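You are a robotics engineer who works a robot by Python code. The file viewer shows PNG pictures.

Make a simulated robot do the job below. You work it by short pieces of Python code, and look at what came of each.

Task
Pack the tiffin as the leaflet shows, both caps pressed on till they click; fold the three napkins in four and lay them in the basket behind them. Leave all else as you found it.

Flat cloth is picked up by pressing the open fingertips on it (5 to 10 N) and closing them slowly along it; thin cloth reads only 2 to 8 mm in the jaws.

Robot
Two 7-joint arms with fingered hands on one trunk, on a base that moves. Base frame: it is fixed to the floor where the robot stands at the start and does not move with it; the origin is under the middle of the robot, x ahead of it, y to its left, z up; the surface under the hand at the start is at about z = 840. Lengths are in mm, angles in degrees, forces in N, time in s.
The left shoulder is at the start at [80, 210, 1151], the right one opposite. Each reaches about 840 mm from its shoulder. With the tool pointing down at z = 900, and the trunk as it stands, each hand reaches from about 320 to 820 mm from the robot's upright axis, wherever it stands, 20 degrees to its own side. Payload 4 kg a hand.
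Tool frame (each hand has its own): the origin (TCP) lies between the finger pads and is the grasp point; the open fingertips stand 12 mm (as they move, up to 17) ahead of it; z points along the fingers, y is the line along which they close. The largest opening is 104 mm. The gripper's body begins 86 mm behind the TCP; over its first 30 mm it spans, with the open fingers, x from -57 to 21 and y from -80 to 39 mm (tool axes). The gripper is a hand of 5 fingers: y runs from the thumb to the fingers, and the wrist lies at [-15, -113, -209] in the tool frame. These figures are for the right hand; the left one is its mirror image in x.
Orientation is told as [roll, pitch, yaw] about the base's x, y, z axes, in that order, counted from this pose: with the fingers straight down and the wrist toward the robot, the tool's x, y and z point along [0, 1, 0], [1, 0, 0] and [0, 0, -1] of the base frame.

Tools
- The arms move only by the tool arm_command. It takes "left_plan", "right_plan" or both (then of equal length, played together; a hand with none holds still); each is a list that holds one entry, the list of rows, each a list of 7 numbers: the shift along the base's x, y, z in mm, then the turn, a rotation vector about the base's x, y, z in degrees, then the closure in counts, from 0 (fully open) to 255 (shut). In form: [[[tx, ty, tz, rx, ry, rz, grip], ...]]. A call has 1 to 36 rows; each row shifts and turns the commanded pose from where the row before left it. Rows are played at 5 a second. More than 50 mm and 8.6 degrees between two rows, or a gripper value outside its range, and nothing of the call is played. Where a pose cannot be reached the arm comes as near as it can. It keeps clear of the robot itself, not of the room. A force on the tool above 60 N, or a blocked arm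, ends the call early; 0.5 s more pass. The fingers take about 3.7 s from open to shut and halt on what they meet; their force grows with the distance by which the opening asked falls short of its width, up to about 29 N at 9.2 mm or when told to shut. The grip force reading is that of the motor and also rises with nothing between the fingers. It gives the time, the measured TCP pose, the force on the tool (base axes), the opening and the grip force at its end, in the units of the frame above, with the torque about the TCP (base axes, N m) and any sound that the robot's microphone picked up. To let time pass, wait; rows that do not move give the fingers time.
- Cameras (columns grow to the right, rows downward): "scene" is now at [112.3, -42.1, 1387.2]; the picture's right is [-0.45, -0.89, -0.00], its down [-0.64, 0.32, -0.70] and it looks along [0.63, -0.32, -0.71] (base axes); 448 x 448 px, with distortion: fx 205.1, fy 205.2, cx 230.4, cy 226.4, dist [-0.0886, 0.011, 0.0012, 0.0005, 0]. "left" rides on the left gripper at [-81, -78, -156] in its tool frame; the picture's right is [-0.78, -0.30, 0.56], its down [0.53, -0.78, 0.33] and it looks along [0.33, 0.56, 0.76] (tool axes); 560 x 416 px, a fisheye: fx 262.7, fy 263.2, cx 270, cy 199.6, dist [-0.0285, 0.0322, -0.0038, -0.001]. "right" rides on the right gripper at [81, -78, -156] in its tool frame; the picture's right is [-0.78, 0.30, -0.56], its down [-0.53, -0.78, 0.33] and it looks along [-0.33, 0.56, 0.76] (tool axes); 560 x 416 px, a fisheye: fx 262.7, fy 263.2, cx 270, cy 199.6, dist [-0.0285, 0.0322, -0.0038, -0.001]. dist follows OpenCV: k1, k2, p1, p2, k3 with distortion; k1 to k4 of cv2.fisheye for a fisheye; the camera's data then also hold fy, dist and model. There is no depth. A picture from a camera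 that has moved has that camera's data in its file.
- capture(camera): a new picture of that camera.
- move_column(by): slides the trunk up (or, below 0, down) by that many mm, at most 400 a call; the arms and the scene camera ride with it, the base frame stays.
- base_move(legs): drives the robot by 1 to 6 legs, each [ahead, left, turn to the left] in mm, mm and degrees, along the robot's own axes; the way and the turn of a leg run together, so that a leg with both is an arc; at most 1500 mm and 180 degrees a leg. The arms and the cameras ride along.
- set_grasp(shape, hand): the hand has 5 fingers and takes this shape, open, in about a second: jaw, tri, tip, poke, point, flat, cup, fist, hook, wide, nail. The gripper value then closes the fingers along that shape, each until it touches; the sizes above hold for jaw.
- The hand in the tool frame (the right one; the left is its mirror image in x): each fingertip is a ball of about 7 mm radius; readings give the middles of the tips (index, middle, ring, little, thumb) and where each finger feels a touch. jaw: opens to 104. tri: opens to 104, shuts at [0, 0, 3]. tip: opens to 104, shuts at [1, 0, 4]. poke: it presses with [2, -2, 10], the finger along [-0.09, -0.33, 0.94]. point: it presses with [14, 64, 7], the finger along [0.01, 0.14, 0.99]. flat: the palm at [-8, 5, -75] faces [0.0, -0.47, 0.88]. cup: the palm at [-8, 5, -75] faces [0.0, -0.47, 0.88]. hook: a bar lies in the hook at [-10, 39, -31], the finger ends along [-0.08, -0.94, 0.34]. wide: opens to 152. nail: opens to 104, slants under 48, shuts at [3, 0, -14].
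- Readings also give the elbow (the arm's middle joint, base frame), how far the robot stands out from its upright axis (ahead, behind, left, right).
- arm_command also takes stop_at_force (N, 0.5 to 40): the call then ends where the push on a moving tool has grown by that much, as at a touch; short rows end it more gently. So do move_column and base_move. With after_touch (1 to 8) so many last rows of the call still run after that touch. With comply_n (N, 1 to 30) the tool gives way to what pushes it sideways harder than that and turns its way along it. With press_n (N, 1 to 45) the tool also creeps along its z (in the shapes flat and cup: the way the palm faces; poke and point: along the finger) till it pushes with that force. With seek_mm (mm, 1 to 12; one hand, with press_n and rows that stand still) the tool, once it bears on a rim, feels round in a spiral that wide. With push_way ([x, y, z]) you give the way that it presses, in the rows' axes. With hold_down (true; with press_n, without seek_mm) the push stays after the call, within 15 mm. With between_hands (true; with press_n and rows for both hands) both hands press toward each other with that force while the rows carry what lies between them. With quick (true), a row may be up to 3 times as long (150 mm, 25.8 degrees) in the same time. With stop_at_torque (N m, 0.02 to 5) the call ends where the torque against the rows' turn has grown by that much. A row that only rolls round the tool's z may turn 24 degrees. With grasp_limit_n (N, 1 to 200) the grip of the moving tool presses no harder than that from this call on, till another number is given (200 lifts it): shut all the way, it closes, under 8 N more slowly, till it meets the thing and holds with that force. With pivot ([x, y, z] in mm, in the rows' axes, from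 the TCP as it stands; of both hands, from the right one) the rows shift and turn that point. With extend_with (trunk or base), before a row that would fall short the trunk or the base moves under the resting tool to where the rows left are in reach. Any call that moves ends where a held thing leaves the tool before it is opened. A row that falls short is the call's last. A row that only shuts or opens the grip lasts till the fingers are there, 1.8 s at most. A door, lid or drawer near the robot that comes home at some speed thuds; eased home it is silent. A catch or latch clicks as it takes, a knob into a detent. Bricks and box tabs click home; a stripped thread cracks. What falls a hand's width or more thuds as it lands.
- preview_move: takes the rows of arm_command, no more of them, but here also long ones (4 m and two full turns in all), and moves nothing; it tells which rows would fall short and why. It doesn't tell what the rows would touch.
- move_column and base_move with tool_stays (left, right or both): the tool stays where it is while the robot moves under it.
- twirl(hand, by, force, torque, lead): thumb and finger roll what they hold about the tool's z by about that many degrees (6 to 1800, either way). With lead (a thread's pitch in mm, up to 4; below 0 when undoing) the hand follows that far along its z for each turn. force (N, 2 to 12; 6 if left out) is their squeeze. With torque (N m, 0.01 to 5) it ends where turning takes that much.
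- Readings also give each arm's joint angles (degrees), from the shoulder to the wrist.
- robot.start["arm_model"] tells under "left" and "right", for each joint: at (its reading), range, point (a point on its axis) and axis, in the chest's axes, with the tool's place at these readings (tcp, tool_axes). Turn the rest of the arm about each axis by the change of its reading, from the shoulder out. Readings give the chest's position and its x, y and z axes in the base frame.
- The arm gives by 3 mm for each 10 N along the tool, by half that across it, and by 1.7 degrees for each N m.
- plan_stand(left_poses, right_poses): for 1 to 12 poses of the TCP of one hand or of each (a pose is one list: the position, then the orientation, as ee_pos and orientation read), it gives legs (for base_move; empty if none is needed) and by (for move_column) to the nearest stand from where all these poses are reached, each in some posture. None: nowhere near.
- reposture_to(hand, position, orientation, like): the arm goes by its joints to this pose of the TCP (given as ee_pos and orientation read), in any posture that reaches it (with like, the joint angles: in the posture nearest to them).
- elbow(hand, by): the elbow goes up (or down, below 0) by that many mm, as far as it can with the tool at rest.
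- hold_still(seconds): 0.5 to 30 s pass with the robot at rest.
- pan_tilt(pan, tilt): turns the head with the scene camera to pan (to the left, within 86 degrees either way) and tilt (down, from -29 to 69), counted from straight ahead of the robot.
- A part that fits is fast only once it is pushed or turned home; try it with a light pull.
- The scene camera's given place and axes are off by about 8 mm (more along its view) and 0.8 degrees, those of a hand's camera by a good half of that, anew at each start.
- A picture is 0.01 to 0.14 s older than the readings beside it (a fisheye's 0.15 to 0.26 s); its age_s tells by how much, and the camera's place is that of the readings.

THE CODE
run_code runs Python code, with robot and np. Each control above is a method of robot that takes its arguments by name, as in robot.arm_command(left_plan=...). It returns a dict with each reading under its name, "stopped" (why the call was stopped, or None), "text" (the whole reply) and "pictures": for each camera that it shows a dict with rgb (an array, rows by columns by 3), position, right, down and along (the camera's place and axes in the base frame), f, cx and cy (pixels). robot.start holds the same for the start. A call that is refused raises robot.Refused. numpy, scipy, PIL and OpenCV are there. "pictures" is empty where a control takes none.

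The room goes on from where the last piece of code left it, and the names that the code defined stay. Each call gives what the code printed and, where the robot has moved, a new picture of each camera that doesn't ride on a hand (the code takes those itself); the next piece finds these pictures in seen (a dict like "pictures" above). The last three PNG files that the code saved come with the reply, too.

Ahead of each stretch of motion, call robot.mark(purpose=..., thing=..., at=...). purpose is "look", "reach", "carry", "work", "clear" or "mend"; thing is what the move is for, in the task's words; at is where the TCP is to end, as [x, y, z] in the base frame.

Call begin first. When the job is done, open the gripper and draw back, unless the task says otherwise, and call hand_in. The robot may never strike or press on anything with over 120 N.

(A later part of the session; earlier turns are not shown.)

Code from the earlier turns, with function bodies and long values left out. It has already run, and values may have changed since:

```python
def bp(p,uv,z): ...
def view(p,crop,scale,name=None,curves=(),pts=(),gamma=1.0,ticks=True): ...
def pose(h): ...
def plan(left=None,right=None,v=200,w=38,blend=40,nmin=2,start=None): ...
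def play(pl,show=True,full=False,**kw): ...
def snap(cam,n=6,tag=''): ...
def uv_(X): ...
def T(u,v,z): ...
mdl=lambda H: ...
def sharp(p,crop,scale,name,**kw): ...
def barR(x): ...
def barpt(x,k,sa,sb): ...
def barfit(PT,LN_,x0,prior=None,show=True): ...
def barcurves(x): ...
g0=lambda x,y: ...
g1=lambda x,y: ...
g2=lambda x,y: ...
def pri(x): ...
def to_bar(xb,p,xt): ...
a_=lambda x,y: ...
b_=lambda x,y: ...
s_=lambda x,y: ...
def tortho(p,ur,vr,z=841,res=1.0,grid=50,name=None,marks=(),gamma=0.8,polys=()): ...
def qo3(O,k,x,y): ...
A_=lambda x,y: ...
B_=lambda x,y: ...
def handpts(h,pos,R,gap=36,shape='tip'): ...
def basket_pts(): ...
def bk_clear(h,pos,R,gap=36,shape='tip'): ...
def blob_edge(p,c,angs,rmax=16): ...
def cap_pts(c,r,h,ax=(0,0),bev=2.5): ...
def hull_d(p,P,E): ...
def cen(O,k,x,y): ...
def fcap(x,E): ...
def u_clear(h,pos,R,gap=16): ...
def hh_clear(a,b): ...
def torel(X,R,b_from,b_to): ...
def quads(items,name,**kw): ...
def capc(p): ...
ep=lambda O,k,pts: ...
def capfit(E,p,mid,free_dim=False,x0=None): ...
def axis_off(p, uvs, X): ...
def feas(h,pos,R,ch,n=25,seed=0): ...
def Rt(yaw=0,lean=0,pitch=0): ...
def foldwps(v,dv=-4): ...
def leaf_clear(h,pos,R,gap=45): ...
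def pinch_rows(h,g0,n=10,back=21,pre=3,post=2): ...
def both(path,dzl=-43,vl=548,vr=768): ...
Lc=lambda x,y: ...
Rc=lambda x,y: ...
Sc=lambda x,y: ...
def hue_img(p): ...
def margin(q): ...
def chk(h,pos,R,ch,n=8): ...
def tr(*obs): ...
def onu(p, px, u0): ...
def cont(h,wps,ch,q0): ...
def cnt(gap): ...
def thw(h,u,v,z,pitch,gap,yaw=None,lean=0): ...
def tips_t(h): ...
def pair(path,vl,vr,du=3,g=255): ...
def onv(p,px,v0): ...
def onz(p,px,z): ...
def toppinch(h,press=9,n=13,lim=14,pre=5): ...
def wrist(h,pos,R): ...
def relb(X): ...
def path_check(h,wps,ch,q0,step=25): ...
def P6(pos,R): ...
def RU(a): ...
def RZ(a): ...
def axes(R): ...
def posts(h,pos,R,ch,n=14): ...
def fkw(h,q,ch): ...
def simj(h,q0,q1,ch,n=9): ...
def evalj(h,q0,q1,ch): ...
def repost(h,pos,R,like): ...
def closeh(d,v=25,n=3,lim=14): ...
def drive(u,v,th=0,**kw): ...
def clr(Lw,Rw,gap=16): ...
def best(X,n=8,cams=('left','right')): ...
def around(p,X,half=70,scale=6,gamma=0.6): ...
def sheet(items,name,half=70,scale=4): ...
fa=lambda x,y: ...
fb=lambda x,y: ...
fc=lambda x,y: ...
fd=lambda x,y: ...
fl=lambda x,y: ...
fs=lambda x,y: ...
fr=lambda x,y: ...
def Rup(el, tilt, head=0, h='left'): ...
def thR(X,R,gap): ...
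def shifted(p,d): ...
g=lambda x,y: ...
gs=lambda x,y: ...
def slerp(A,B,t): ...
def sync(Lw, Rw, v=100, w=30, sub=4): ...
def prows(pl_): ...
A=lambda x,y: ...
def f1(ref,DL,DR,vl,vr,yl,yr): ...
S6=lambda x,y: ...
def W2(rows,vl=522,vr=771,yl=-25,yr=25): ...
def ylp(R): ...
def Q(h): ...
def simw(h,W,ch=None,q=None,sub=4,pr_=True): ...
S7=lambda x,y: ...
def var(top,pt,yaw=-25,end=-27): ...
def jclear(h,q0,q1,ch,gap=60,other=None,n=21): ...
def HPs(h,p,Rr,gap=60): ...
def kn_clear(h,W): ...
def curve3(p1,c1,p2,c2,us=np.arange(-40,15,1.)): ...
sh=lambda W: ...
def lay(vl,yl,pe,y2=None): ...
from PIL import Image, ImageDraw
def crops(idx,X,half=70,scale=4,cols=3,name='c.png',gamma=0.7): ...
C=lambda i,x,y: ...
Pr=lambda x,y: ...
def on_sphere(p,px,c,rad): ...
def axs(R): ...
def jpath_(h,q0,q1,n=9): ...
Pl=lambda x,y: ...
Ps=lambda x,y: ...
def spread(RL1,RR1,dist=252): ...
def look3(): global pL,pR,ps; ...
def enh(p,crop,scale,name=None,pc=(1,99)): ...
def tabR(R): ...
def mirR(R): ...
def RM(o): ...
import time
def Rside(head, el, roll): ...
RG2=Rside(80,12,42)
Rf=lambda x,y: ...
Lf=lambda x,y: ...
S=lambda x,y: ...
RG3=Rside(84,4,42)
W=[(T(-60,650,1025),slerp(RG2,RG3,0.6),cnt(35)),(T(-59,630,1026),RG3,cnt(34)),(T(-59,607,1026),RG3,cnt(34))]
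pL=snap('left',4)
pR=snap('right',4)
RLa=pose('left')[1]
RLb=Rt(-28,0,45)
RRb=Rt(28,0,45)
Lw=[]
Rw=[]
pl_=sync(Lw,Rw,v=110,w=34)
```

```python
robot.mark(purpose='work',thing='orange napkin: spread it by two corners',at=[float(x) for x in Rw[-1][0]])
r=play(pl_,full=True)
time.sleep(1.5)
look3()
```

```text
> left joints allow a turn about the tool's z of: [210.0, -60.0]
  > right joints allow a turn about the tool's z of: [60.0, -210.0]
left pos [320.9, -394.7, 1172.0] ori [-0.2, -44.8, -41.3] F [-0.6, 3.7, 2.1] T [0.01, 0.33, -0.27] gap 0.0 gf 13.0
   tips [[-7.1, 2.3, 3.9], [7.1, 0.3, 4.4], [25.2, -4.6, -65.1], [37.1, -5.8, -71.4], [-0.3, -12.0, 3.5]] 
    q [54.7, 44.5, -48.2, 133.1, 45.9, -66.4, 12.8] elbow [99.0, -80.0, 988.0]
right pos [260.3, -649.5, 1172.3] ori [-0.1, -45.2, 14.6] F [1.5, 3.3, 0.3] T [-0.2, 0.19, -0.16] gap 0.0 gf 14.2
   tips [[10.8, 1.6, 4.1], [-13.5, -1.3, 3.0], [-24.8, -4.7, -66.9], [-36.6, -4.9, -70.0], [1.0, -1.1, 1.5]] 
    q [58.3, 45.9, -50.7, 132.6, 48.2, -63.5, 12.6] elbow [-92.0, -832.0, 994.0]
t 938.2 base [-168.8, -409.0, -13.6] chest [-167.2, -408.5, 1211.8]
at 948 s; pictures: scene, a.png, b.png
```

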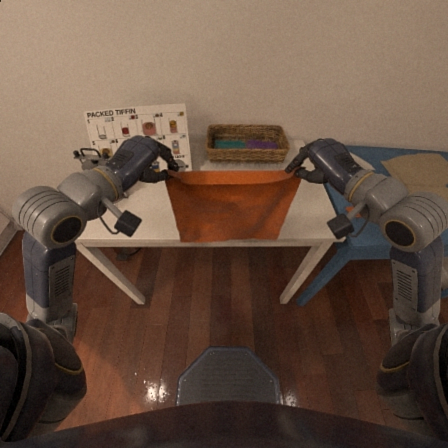

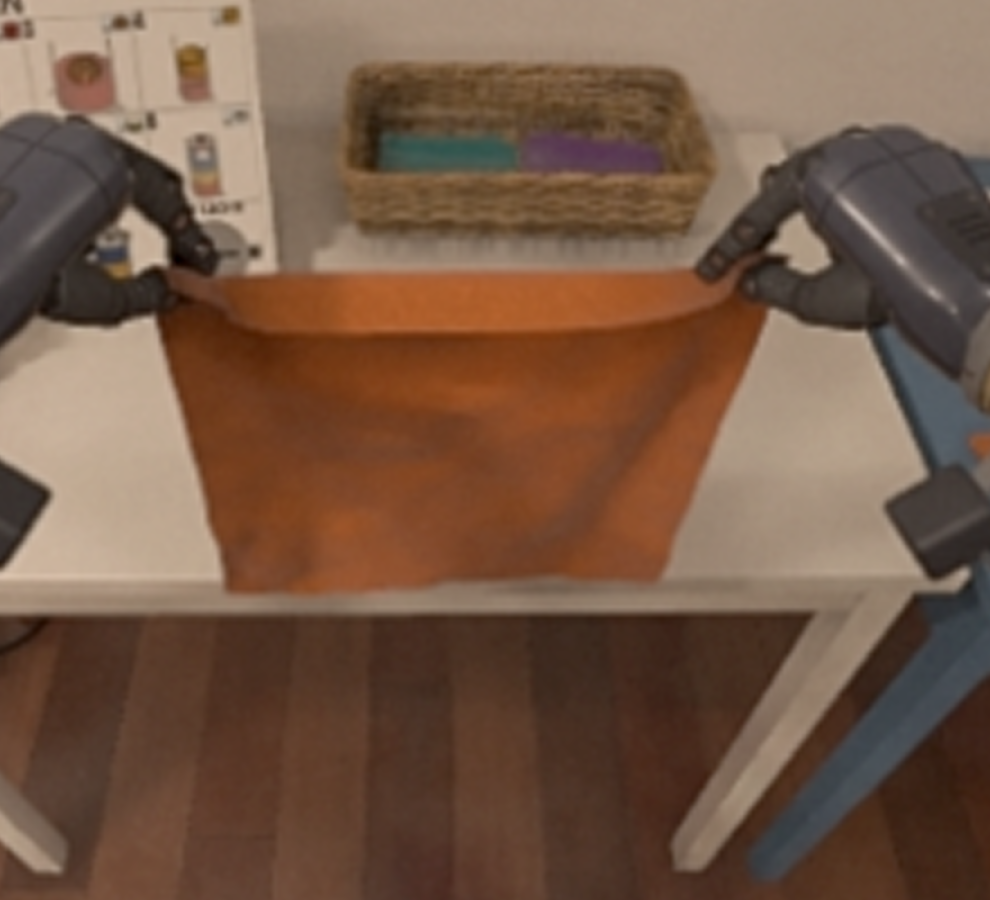

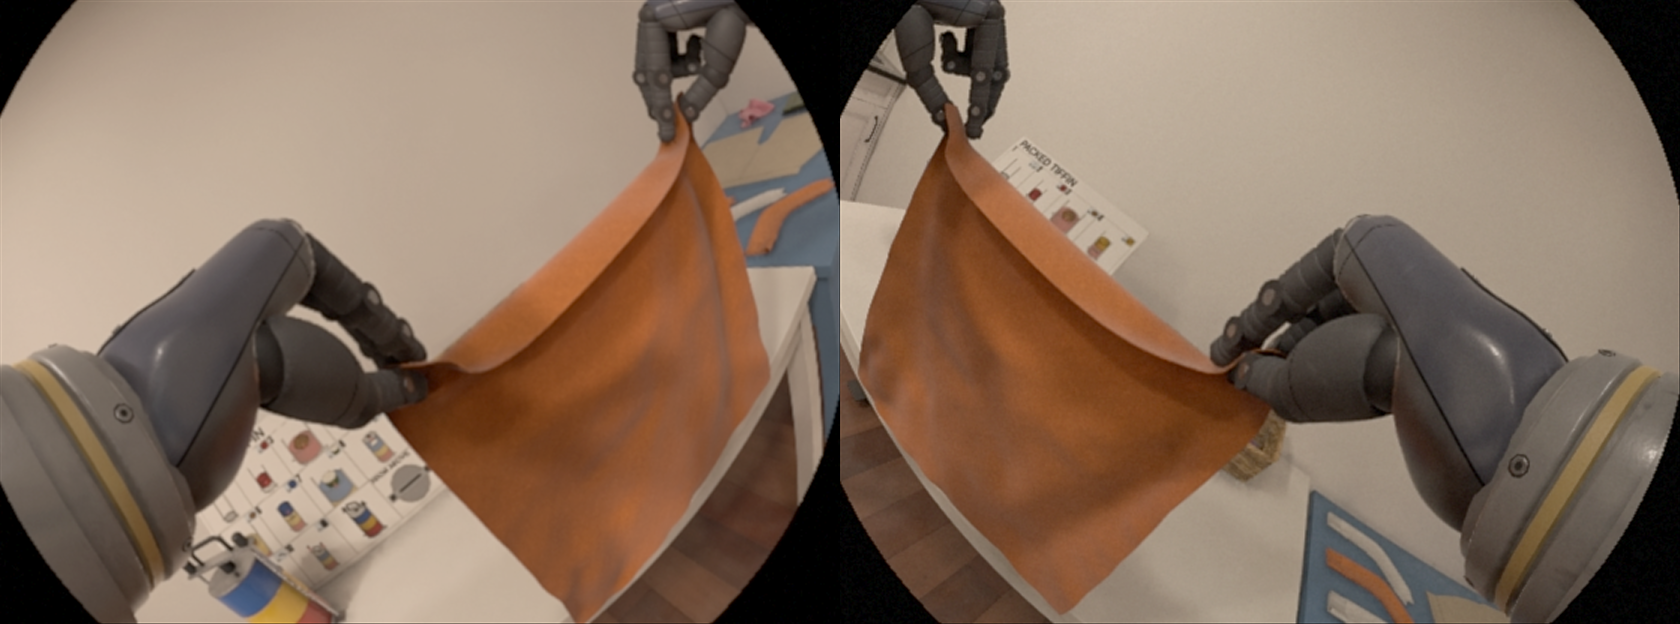

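```python
ps=snap('scene',10); pL=snap('left',6); pR=snap('right',6)
S=lambda x,y:(130+x/4.5,110+y/4.5); Lf=lambda x,y:(x/1.5,y/1.5); Rf=lambda x,y:((x-840)/1.5,y/1.5)
print('BL',tr((ps,S(226,591)),(pR,Rf(860,380))), tr((ps,S(226,591)),(pL,Lf(582,626))))
print('BR',tr((ps,S(661,581)),(pR,Rf(1063,615)),(pL,Lf(770,378))))
hL=[Lf(*q) for q in [(430,362),(470,374),(510,360),(560,318),(610,266),(655,205),(683,160),(688,125)]]
hR=[Rf(*q) for q in [(950,105),(947,150),(965,195),(1010,235),(1060,285),(1120,335),(1180,368),(1225,374)]]
print('top hem');[print(x) for x in curve3(pL,hL,pR,hR)]
bS=[S(*q) for q in [(226,591),(300,593),(400,590),(480,580),(560,578),(661,581)]]
bR=[Rf(*q) for q in [(860,380),(885,430),(930,485),(980,540),(1020,578),(1063,615)]]
print('bottom hem');[print(x) for x in curve3(ps,bS,pR,bR)]
print(np.round(tips_t('left')),np.round(tips_t('right')))
Image.fromarray(np.hstack([view(pL,(230,200,350,320),6,gamma=0.7),view(pR,(210,200,330,320),6,gamma=0.7)])).save('a.png')
```

```text
BL (array([-33.4, 487.8, 877.7]), [array([0.2, 1. ]), array([ 1.4, -1.4])]) (array([-58. , 496.9, 918. ]), [array([-0.4,  0.7]), array([-0.4, -1.7])])
BR (array([-27.3, 803.6, 887.6]), [array([-0.3,  0.7]), array([0.3, 0. ]), array([-0.8, -1. ])])
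top hem
(array([ -60.,  531., 1171.]), np.float64(0.8))
(array([ -50.,  544., 1150.]), np.float64(0.3))
(array([ -41.,  567., 1137.]), np.float64(0.3))
(array([ -63.,  593., 1147.]), np.float64(2.9))
(array([ -84.,  620., 1158.]), np.float64(3.0))
(array([ -98.,  653., 1167.]), np.float64(0.0))
(array([-124.,  655., 1183.]), np.float64(0.0))
(array([ -57.,  776., 1170.]), np.float64(0.6))
bottom hem
(array([-33., 488., 878.]), np.float64(3.0))
(array([-66., 551., 932.]), np.float64(0.2))
(array([-78., 618., 955.]), np.float64(0.0))
(array([-88., 667., 983.]), np.float64(0.1))
(array([-75., 718., 965.]), np.float64(0.2))
(array([-41., 798., 912.]), np.float64(0.1))
[[ -35.  529. 1171.]
 [ -30.  516. 1169.]
 [ -67.  476. 1215.]
 [ -66.  463. 1218.]
 [ -41.  519. 1161.]] [[ -37.  772. 1170.]
 [ -28.  794. 1169.]
 [ -69.  829. 1216.]
 [ -66.  840. 1218.]
 [ -36.  782. 1170.]]
at 961 s; pictures: a.png
```

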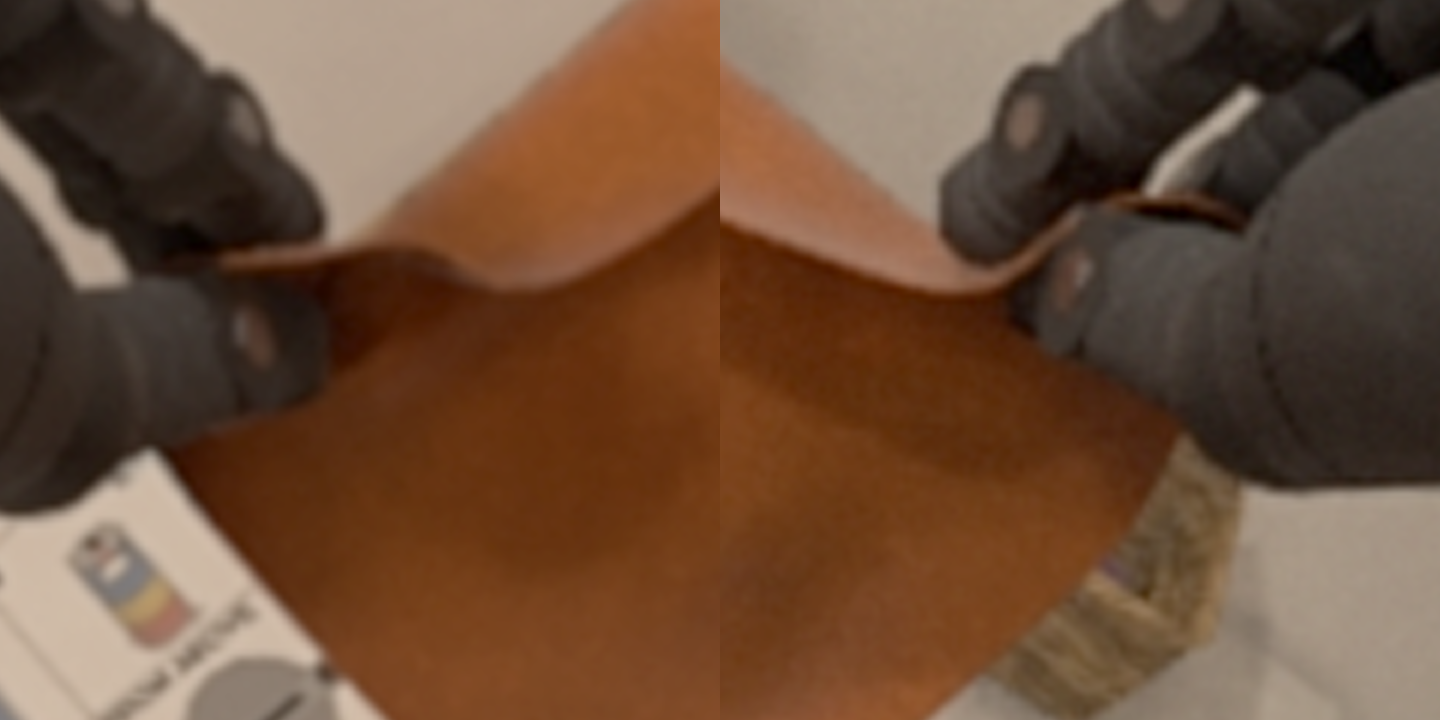

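```python
refA=[(-42,1150,45,0),(-38,1112,45,0),(20,1112,45,5),(83,1100,43,15),(128,1081,40,25),(139,1045,38,20)]
Lw,Rw=f1(refA,2,11,520,782,-27,27)
pl_=sync(Lw,Rw,v=90,w=30); print(len(pl_['left']))
if prows(pl_):
    robot.mark(purpose='work',thing='orange napkin: first fold',at=[float(x) for x in Rw[-1][0]])
    r=play(pl_,full=True)
look3()
```

```text
18
every row is in reach
  > left joints allow a turn about the tool's z of: [170.0, -220.0]
  > right joints allow a turn about the tool's z of: [220.0, -170.0]
left pos [490.2, -434.1, 1043.0] ori [0.0, -38.2, -40.5] F [-1.8, 2.9, 1.7] T [-0.07, 0.13, -0.03] gap 0.0 gf 14.0
   tips [[-7.1, 2.3, 3.9], [7.1, 0.3, 4.4], [25.2, -4.6, -65.1], [37.1, -5.8, -71.4], [-0.3, -12.0, 3.5]] 
    q [41.9, 44.9, -54.6, 92.9, 44.9, -41.2, -4.7] elbow [129.0, -112.0, 992.0]
right pos [426.5, -687.2, 1034.2] ori [0.2, -38.3, 13.7] F [0.3, 3.8, 1.7] T [-0.36, 0.28, -0.01] gap 0.0 gf 14.2
   tips [[10.8, 1.6, 4.1], [-13.5, -1.3, 3.0], [-24.8, -4.7, -66.9], [-36.6, -4.9, -70.0], [1.0, -1.1, 1.5]] 
    q [44.8, 45.7, -59.0, 92.6, 47.0, -38.3, -4.6] elbow [-47.0, -817.0, 996.0]
t 968.4 base [-168.8, -409.0, -13.6] chest [-166.3, -408.6, 1212.3]
at 969 s; pictures: scene, a.png, b.png
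```

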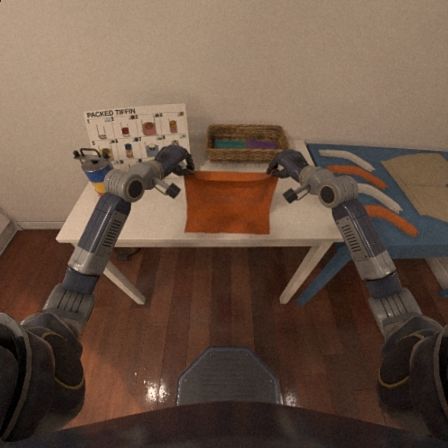

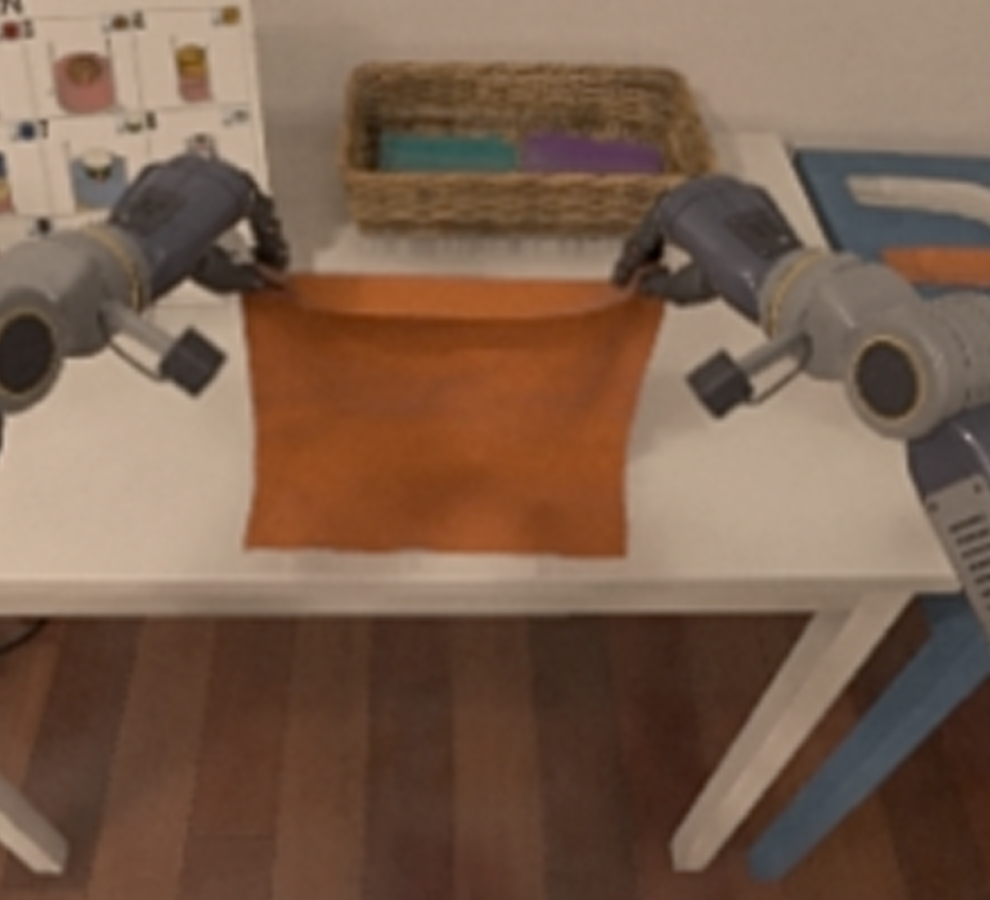

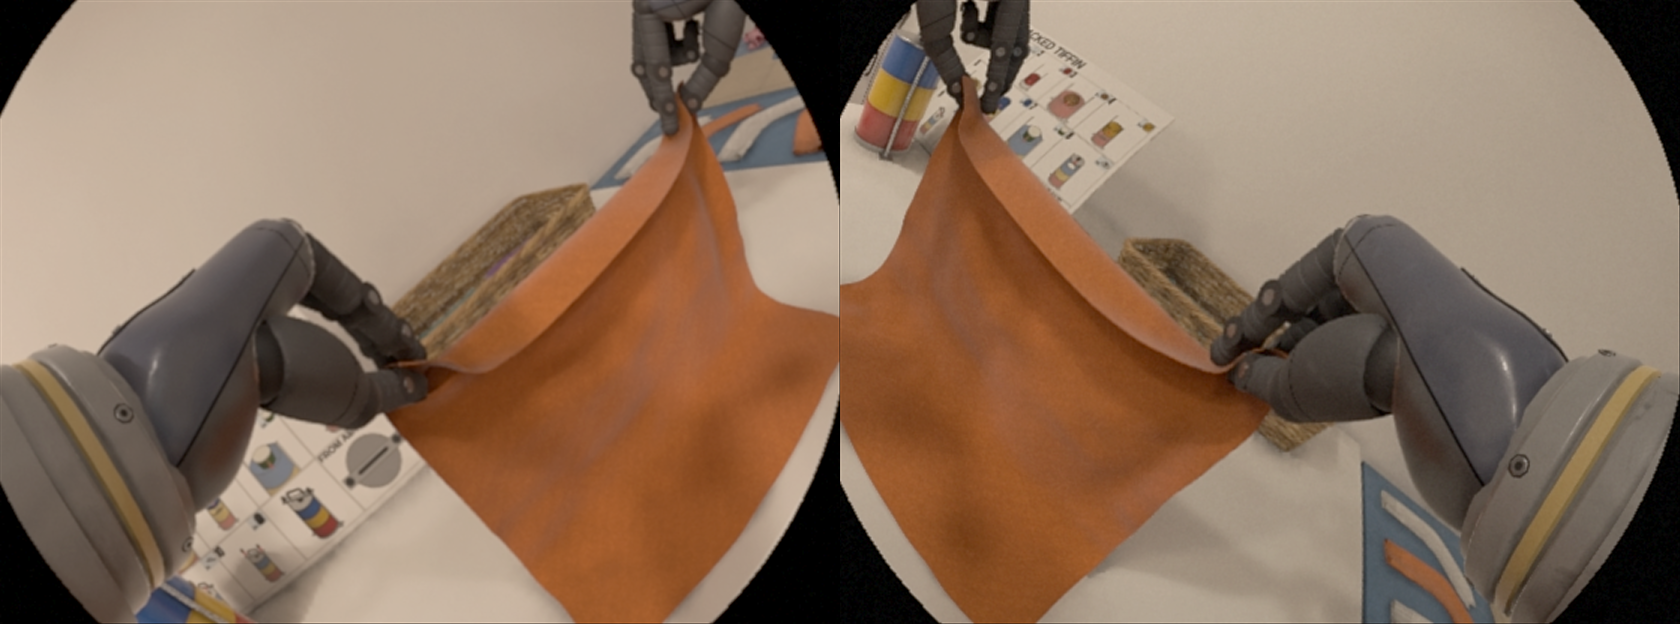

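```python
S=lambda x,y:(130+x/4.5,110+y/4.5)
print(onz(ps,S(246,547),842),onz(ps,S(626,557),842))
refB=[(118,1105,41,0),(65,1146,44,0),(-5,1152,45,0),(-40,1138,45,0),(-36,1103,45,0),(20,1100,45,5),(55,1091,44,10),(83,1077,43,15)]
Lw,Rw=f1(refB,2,11,520,782,-27,27)
pl_=sync(Lw,Rw,v=90,w=30); print(len(pl_['left']))
if prows(pl_):
    robot.mark(purpose='mend',thing='orange napkin: lay its lower half again',at=[float(x) for x in Rw[-1][0]])
    r=play(pl_,full=True)
look3()
```

```text
[ 36.8 486.8 842. ] [ 29.8 792.8 842. ]
25
every row is in reach
  > left joints allow a turn about the tool's z of: [200.0, -240.0]
  > right joints allow a turn about the tool's z of: [250.0, -200.0]
left pos [436.2, -421.0, 1074.8] ori [-0.1, -42.9, -40.1] F [-1.0, 3.1, 1.3] T [-0.12, 0.19, -0.16] gap 0.0 gf 13.8
   tips [[-7.1, 2.3, 3.9], [7.1, 0.3, 4.4], [25.2, -4.6, -65.1], [37.1, -5.8, -71.4], [-0.3, -12.0, 3.5]] 
    q [49.4, 38.1, -56.4, 107.8, 41.1, -44.4, -2.2] elbow [91.0, -106.0, 969.0]
right pos [373.9, -676.4, 1066.1] ori [-0.1, -43.1, 13.5] F [-1.7, 3.1, 1.5] T [-0.38, 0.2, -0.2] gap 0.0 gf 14.1
   tips [[10.8, 1.6, 4.1], [-13.5, -1.3, 3.0], [-24.8, -4.7, -66.9], [-36.6, -4.9, -70.0], [1.0, -1.1, 1.5]] 
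    q [52.7, 38.8, -60.4, 107.1, 43.1, -41.5, -3.1] elbow [-85.0, -803.0, 972.0]
t 974.2 base [-168.8, -409.0, -13.6] chest [-166.7, -408.7, 1212.0]
at 982 s; pictures: scene, a.png, b.png
```

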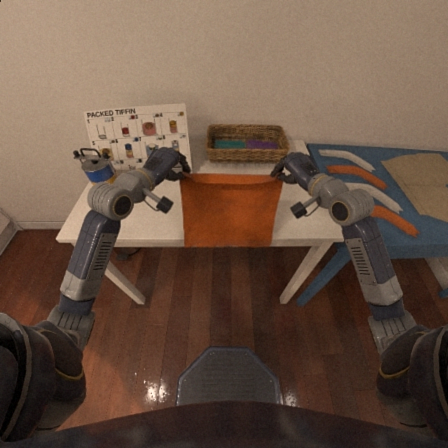

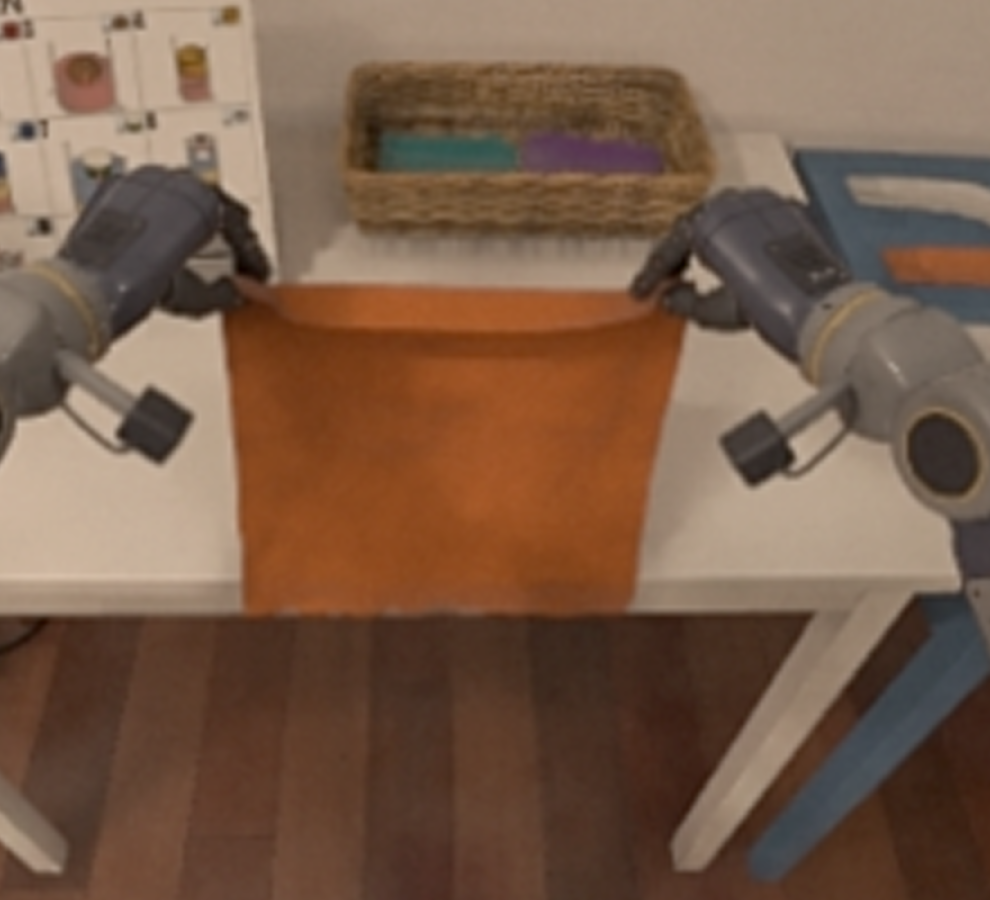

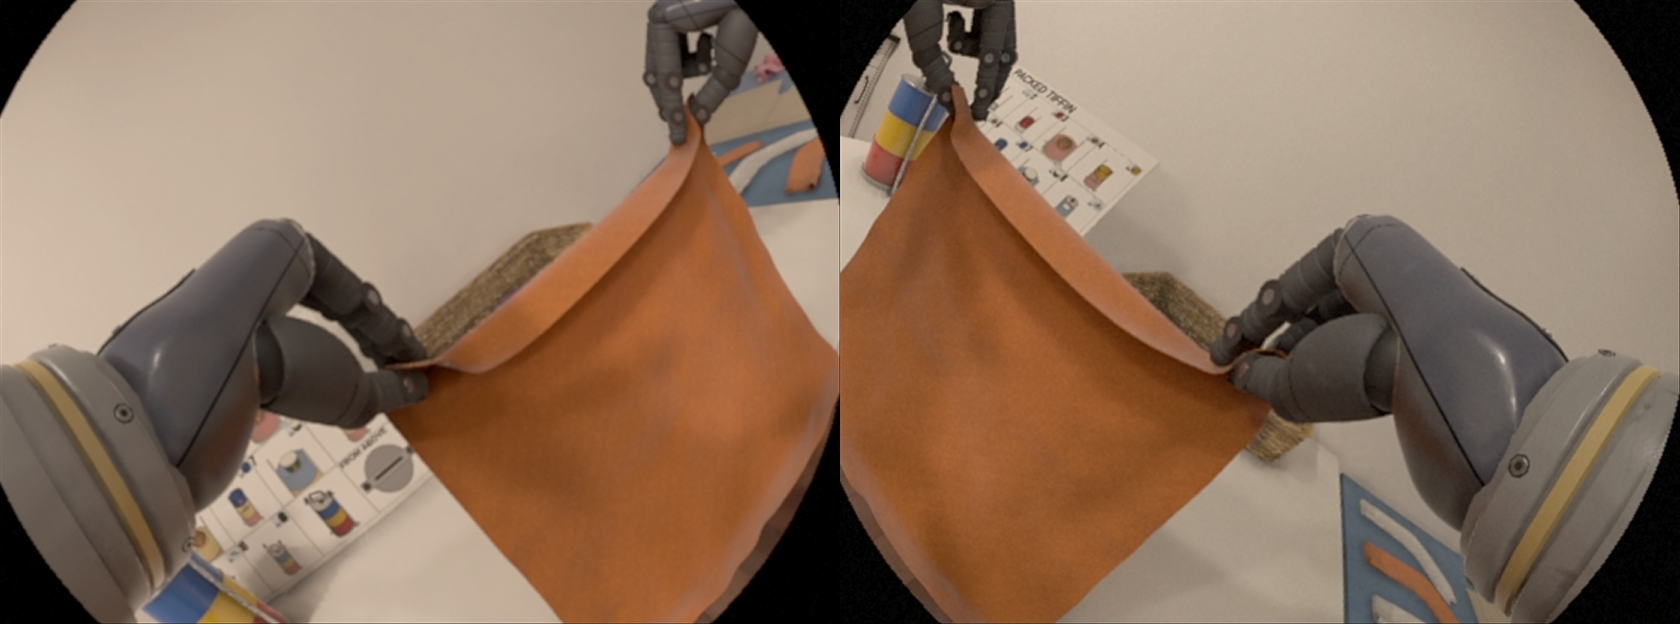

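```python
def overh(ps,px,ue=5):
    o=[]
    for ang in (0,30,45,60,80):
        # point on ray lying on a line from the edge drooping by ang
        A=np.array(uv_(bp(ps,px,700.)));B=np.array(uv_(ps['position']));d=A-B
        e=2.5+(onz(ps,px,841)[1]-480)*4.5/320
        k=np.tan(np.radians(ang))
        t=(841+ (B[0]-e)*k - B[2])/(d[2]-d[0]*k); X=B+t*d
        o.append((ang,round(float(np.hypot(X[0]-e,X[2]-841)),0),round(float(X[1]))))
    return o
for q in [(246,613),(440,610),(632,611)]: print(overh(ps,S(*q)))
bL=[(x/1.5,y/1.5) for x,y in [(695,620),(740,560),(780,495),(815,440),(836,400)]]
bR=[((x-840)/1.5,y/1.5) for x,y in [(843,480),(865,530),(895,575),(915,605),(930,623)]]
print([x for x in curve3(pL,bL,pR,bR)])
view(ps,(170,215,290,260),9,'a.png',gamma=0.8);
```

```text
[(0, 28.0, 495), (30, 24.0, 492), (45, 24.0, 491), (60, 27.0, 489), (80, 36.0, 486)]
[(0, 26.0, 644), (30, 22.0, 644), (45, 22.0, 644), (60, 25.0, 644), (80, 33.0, 644)]
[(0, 28.0, 792), (30, 24.0, 795), (45, 24.0, 796), (60, 27.0, 798), (80, 35.0, 801)]
[(array([ 22., 564., 704.]), np.float64(1.3)), (array([ -2., 611., 795.]), np.float64(4.4)), (array([-19., 645., 860.]), np.float64(7.0)), (array([-33., 667., 902.]), np.float64(4.3)), (array([-41., 680., 927.]), np.float64(2.5))]
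at 982 s; pictures: a.png
```

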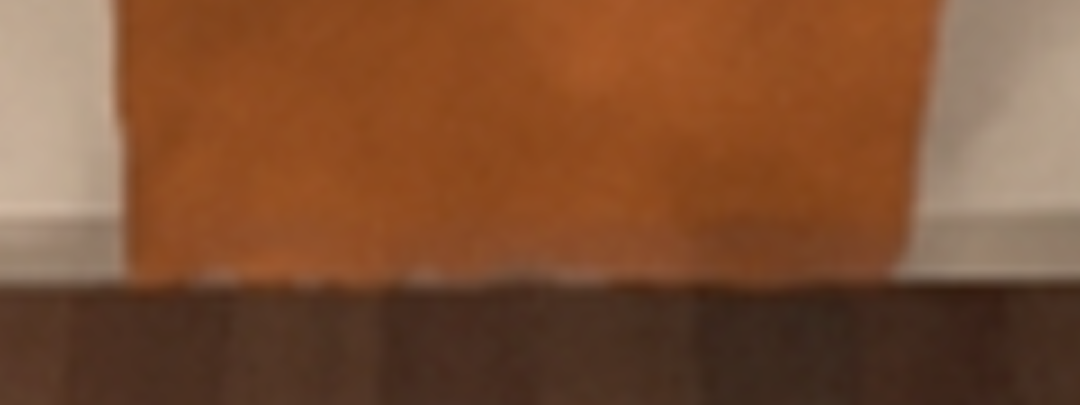

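```python
refC=[(105,1055,42,20),(124,1031,40,22),(136,1005,38,15),(134,984,38,0)]
Lw,Rw=f1(refC,2,11,520,782,-27,27)
pl_=sync(Lw,Rw,v=70,w=30); print(len(pl_['left']))
if prows(pl_):
    robot.mark(purpose='work',thing='orange napkin: first fold',at=[float(x) for x in Rw[-1][0]])
    r=play(pl_,full=True)
look3()
```

```text
11
every row is in reach
  > left joints allow a turn about the tool's z of: [170.0, -210.0]
  > right joints allow a turn about the tool's z of: [210.0, -170.0]
left pos [487.0, -433.1, 982.1] ori [0.0, -38.0, -40.6] F [0.2, 3.0, 0.4] T [-0.2, 0.18, -0.19] gap 0.0 gf 13.7
   tips [[-7.1, 2.3, 3.9], [7.1, 0.3, 4.4], [25.2, -4.6, -65.1], [37.1, -5.8, -71.4], [-0.3, -12.0, 3.5]] 
    q [45.6, 38.9, -60.6, 89.6, 46.5, -33.1, -11.4] elbow [102.0, -112.0, 972.0]
right pos [425.4, -686.8, 972.8] ori [0.2, -37.8, 13.5] F [0.0, 1.3, 1.2] T [-0.16, 0.18, 0.14] gap 0.0 gf 14.0
   tips [[10.8, 1.6, 4.1], [-13.5, -1.3, 3.0], [-24.8, -4.7, -66.9], [-36.6, -4.9, -70.0], [-0.3, -0.2, 2.2]] 
    q [47.5, 40.1, -64.3, 88.6, 48.0, -30.7, -10.9] elbow [-67.0, -803.0, 977.0]
t 988.5 base [-168.8, -409.0, -13.6] chest [-166.2, -408.7, 1211.3]
at 989 s; pictures: scene, a.png, b.png
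```

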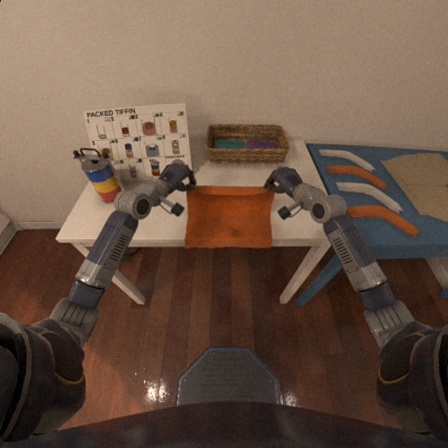

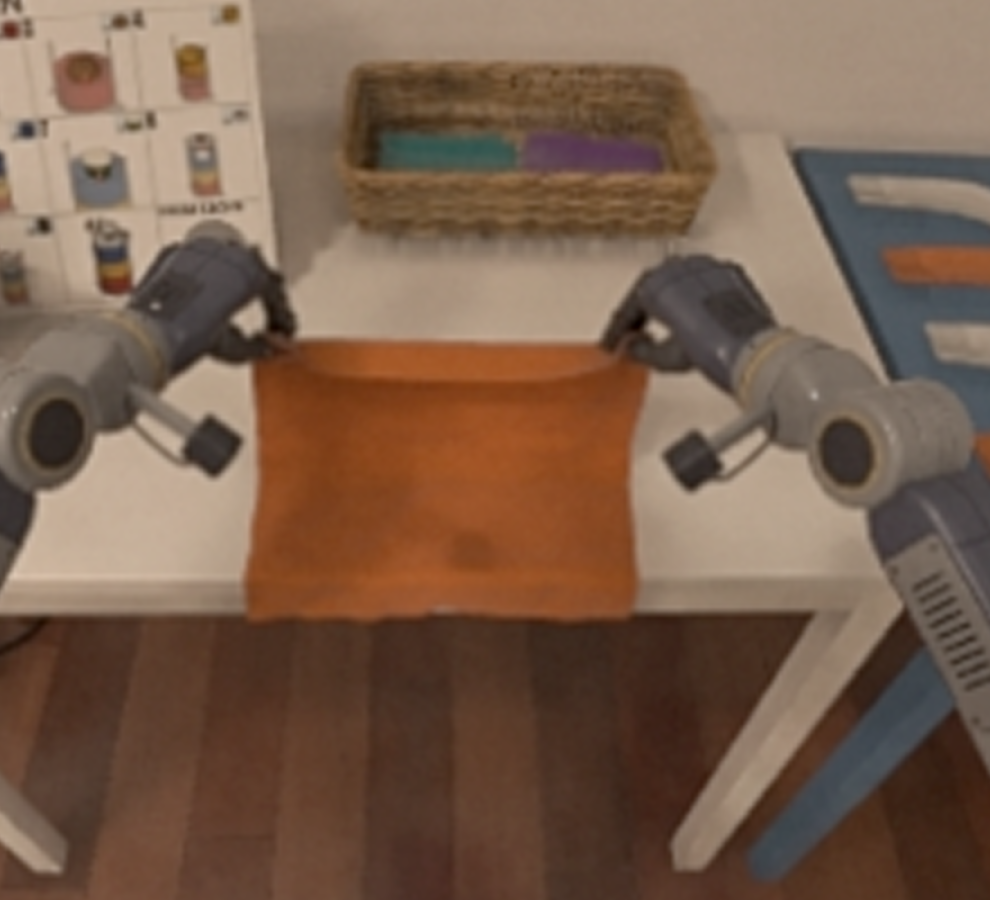

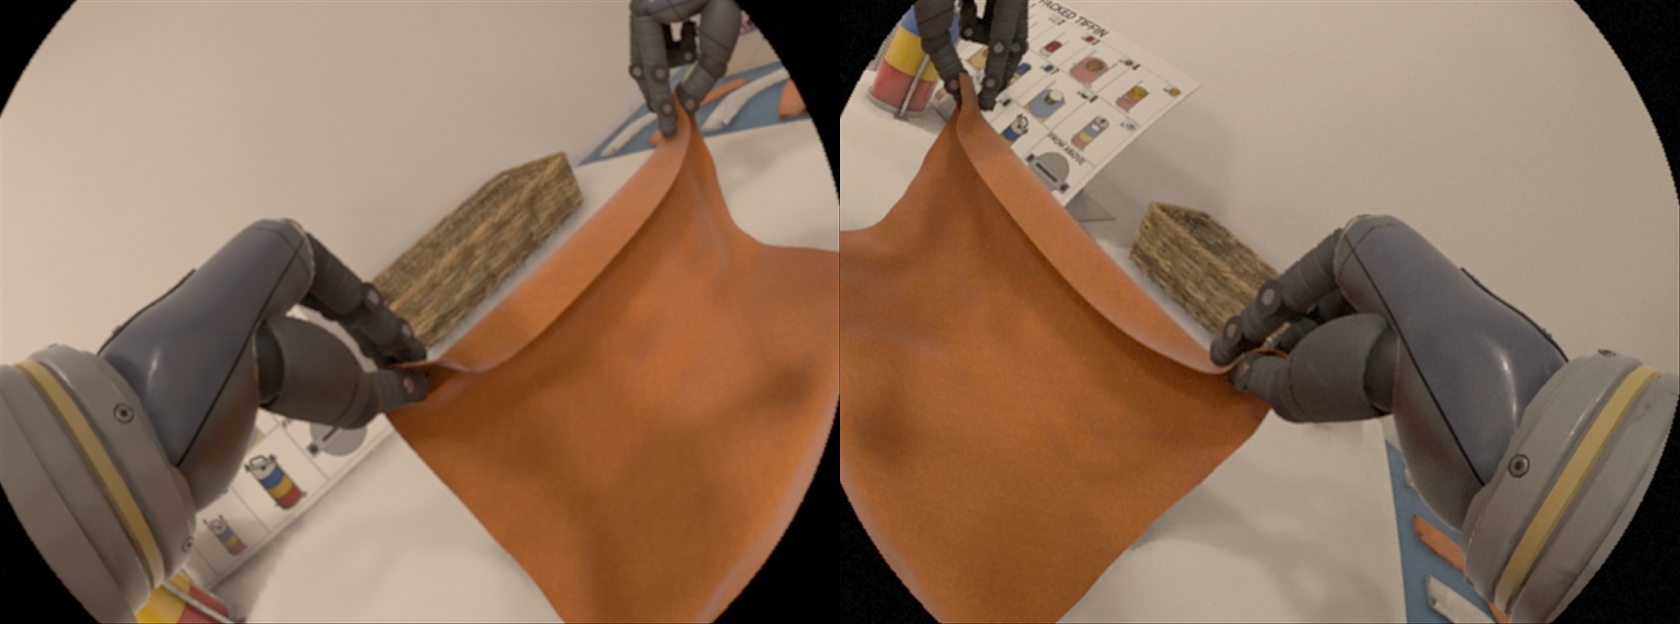

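```python
rows=[(102,951,102,944,39),(68,917,68,911,42),(40,891,41,885,46),(19,873,21,868,51),(7,864,9,859,55)]
Lw,Rw=W2(rows,520,782,-27,27)
pl_=sync(Lw,Rw,v=75,w=30); print(len(pl_['left']))
print(kn_clear('left',Lw),kn_clear('right',Rw))
if prows(pl_):
    robot.mark(purpose='work',thing='orange napkin: first fold',at=[float(x) for x in Rw[-1][0]])
    r=play(pl_,full=True)
look3()
tortho(ps,(-70,200),(440,860),z=845,res=0.5,name='c.png');
```

```text
14
[np.float64(138.2), np.float64(103.2), np.float64(75.8), np.float64(55.9), np.float64(45.4)] [np.float64(131.2), np.float64(97.2), np.float64(69.8), np.float64(50.9), np.float64(40.8)]
every row is in reach
  > left joints allow a turn about the tool's z of: [290.0, 0.0]
  > right joints allow a turn about the tool's z of: [150.0, -150.0]
left pos [362.7, -402.8, 864.0] ori [0.2, -54.6, -40.3] F [-0.7, 3.0, 3.3] T [0.44, 0.44, -0.25] gap 0.0 gf 14.2
   tips [[-7.1, 2.3, 3.9], [7.1, 0.3, 4.4], [25.2, -4.6, -65.1], [37.1, -5.8, -71.4], [-0.3, -12.0, 3.5]] 
    q [106.8, 24.3, -124.3, 90.2, 162.3, -18.7, -143.1] elbow [-66.0, -90.0, 944.0]
right pos [303.8, -659.7, 859.2] ori [-0.2, -54.9, 13.6] F [1.7, 3.1, 1.4] T [-0.24, 0.26, 0.01] gap 0.0 gf 14.1
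   tips [[10.8, 1.6, 4.1], [-13.5, -1.3, 3.0], [-24.8, -4.7, -66.9], [-36.6, -4.9, -70.0], [0.5, -1.5, 2.0]] 
    q [76.7, 47.9, -129.1, 88.2, 65.9, 33.8, -21.5] elbow [-158.0, -862.0, 1021.0]
t 992.2 base [-168.8, -409.0, -13.6] chest [-167.5, -408.6, 1212.3]
at 992 s; pictures: scene, a.png, b.png, c.png
```

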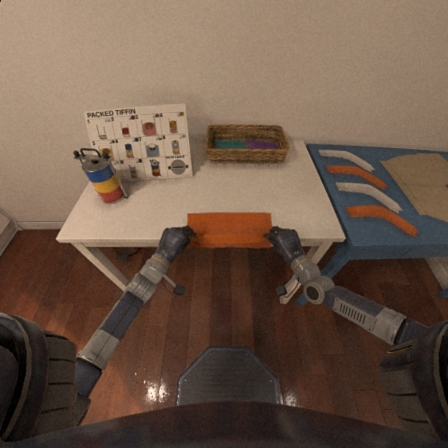

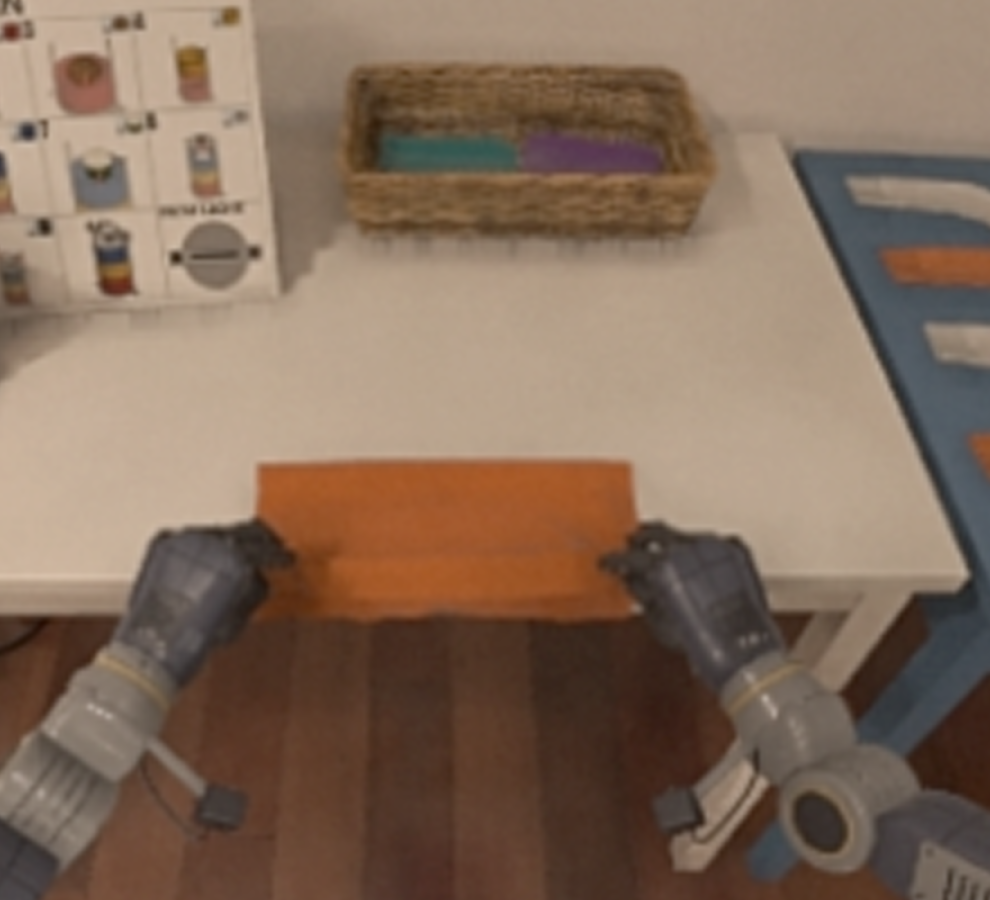

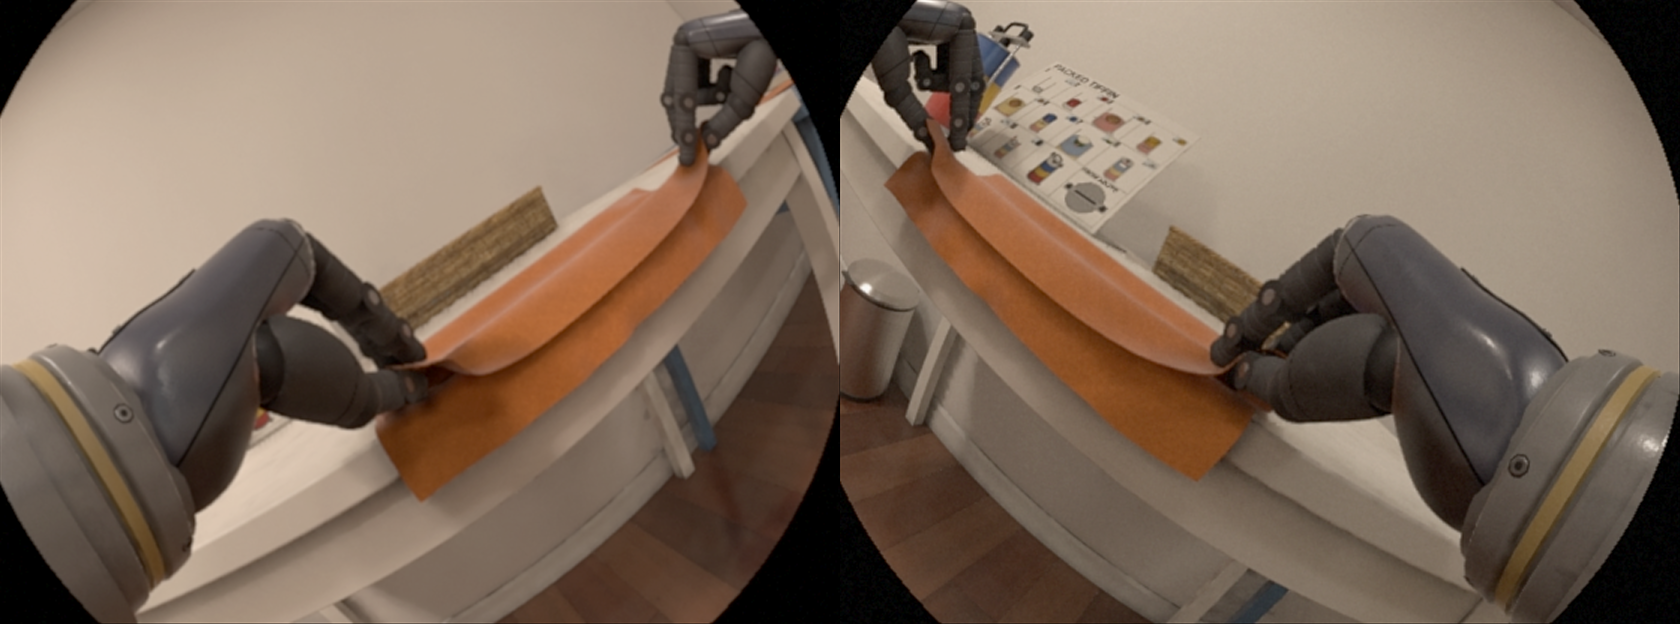

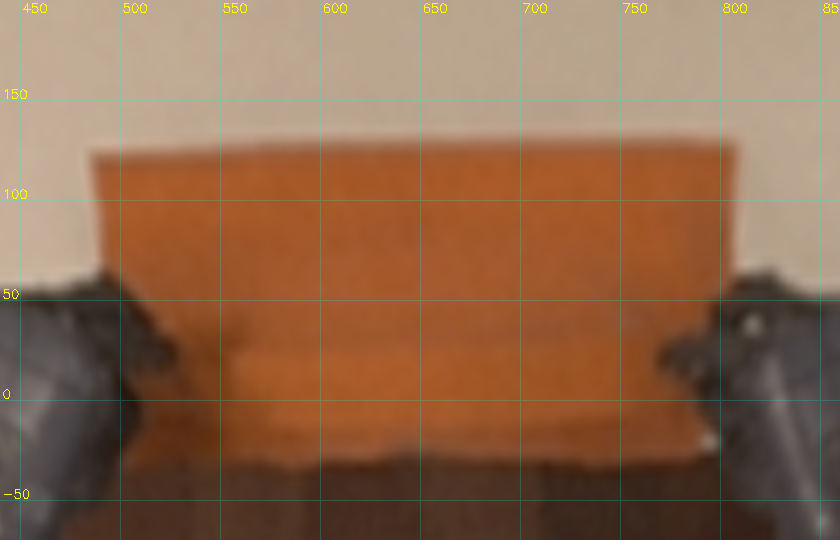

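```python
Lf=lambda x,y:(x/1.5,y/1.5); Rf=lambda x,y:((x-840)/1.5,y/1.5)
print('lower L',tr((pL,Lf(422,500)),(pR,Rf(885,187))))
print('lower R',tr((pL,Lf(746,204)),(pR,Rf(1196,481))))
print('lower mid',tr((pL,Lf(634,327)),(pR,Rf(985,298))))
print('fold R',tr((pL,Lf(637,187)),(ps,S(630,463))),'fold L',tr((pR,Rf(1000,174)),(ps,S(259,465))))
hL=[Lf(*q) for q in [(480,375),(520,357),(570,318),(620,275),(670,228),(700,190)]]
hR=[Rf(*q) for q in [(932,150),(940,185),(965,222),(1010,265),(1060,308),(1120,348),(1180,372),(1220,375)]]
hS=[S(*q) for q in [(300,598),(350,603),(420,603),(500,602),(560,598),(610,590)]]
for x in curve3(pL,hL,pR,hR): print(x)
for x in curve3(pL,hL,ps,hS): print(x)
Image.fromarray(np.hstack([view(pL,(230,200,370,350),5,gamma=0.7),view(pR,(190,200,330,350),5,gamma=0.7)])).save('a.png')
Image.fromarray(np.hstack([view(pR,(10,50,130,180),6,gamma=0.7),view(pL,(400,60,520,190),6,gamma=0.7)])).save('b.png')
```

```text
lower L (array([-10.2, 489.6, 804.7]), [array([-0.7, -1. ]), array([-0.5,  0.5])])
lower R (array([ -4.8, 796.9, 803.6]), [array([-0.5, -0.5]), array([-0.7,  1. ])])
lower mid (array([ -0.3, 639.6, 802.7]), [array([-1.1, -1.3]), array([-1.1,  1.2])])
fold R (array([115.5, 807. , 854.1]), [array([-2.2,  0.3]), array([0.6, 0.7])]) fold L (array([105.4, 489.2, 859.2]), [array([2.1, 0.2]), array([-0.5,  0.7])])
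(array([ -2., 548., 837.]), np.float64(0.0))
(array([172., 621., 781.]), np.float64(0.2))
(array([ 87., 648., 805.]), np.float64(0.0))
(array([-34., 625., 841.]), np.float64(0.0))
(array([-10., 696., 834.]), np.float64(0.0))
(array([-15., 737., 840.]), np.float64(0.2))
(array([-12., 546., 840.]), np.float64(0.4))
(array([-11., 567., 835.]), np.float64(0.6))
(array([-11., 601., 834.]), np.float64(0.1))
(array([ -9., 644., 833.]), np.float64(1.2))
(array([ -8., 698., 833.]), np.float64(0.3))
(array([ -5., 750., 837.]), np.float64(0.1))
at 992 s; pictures: a.png, b.png
```

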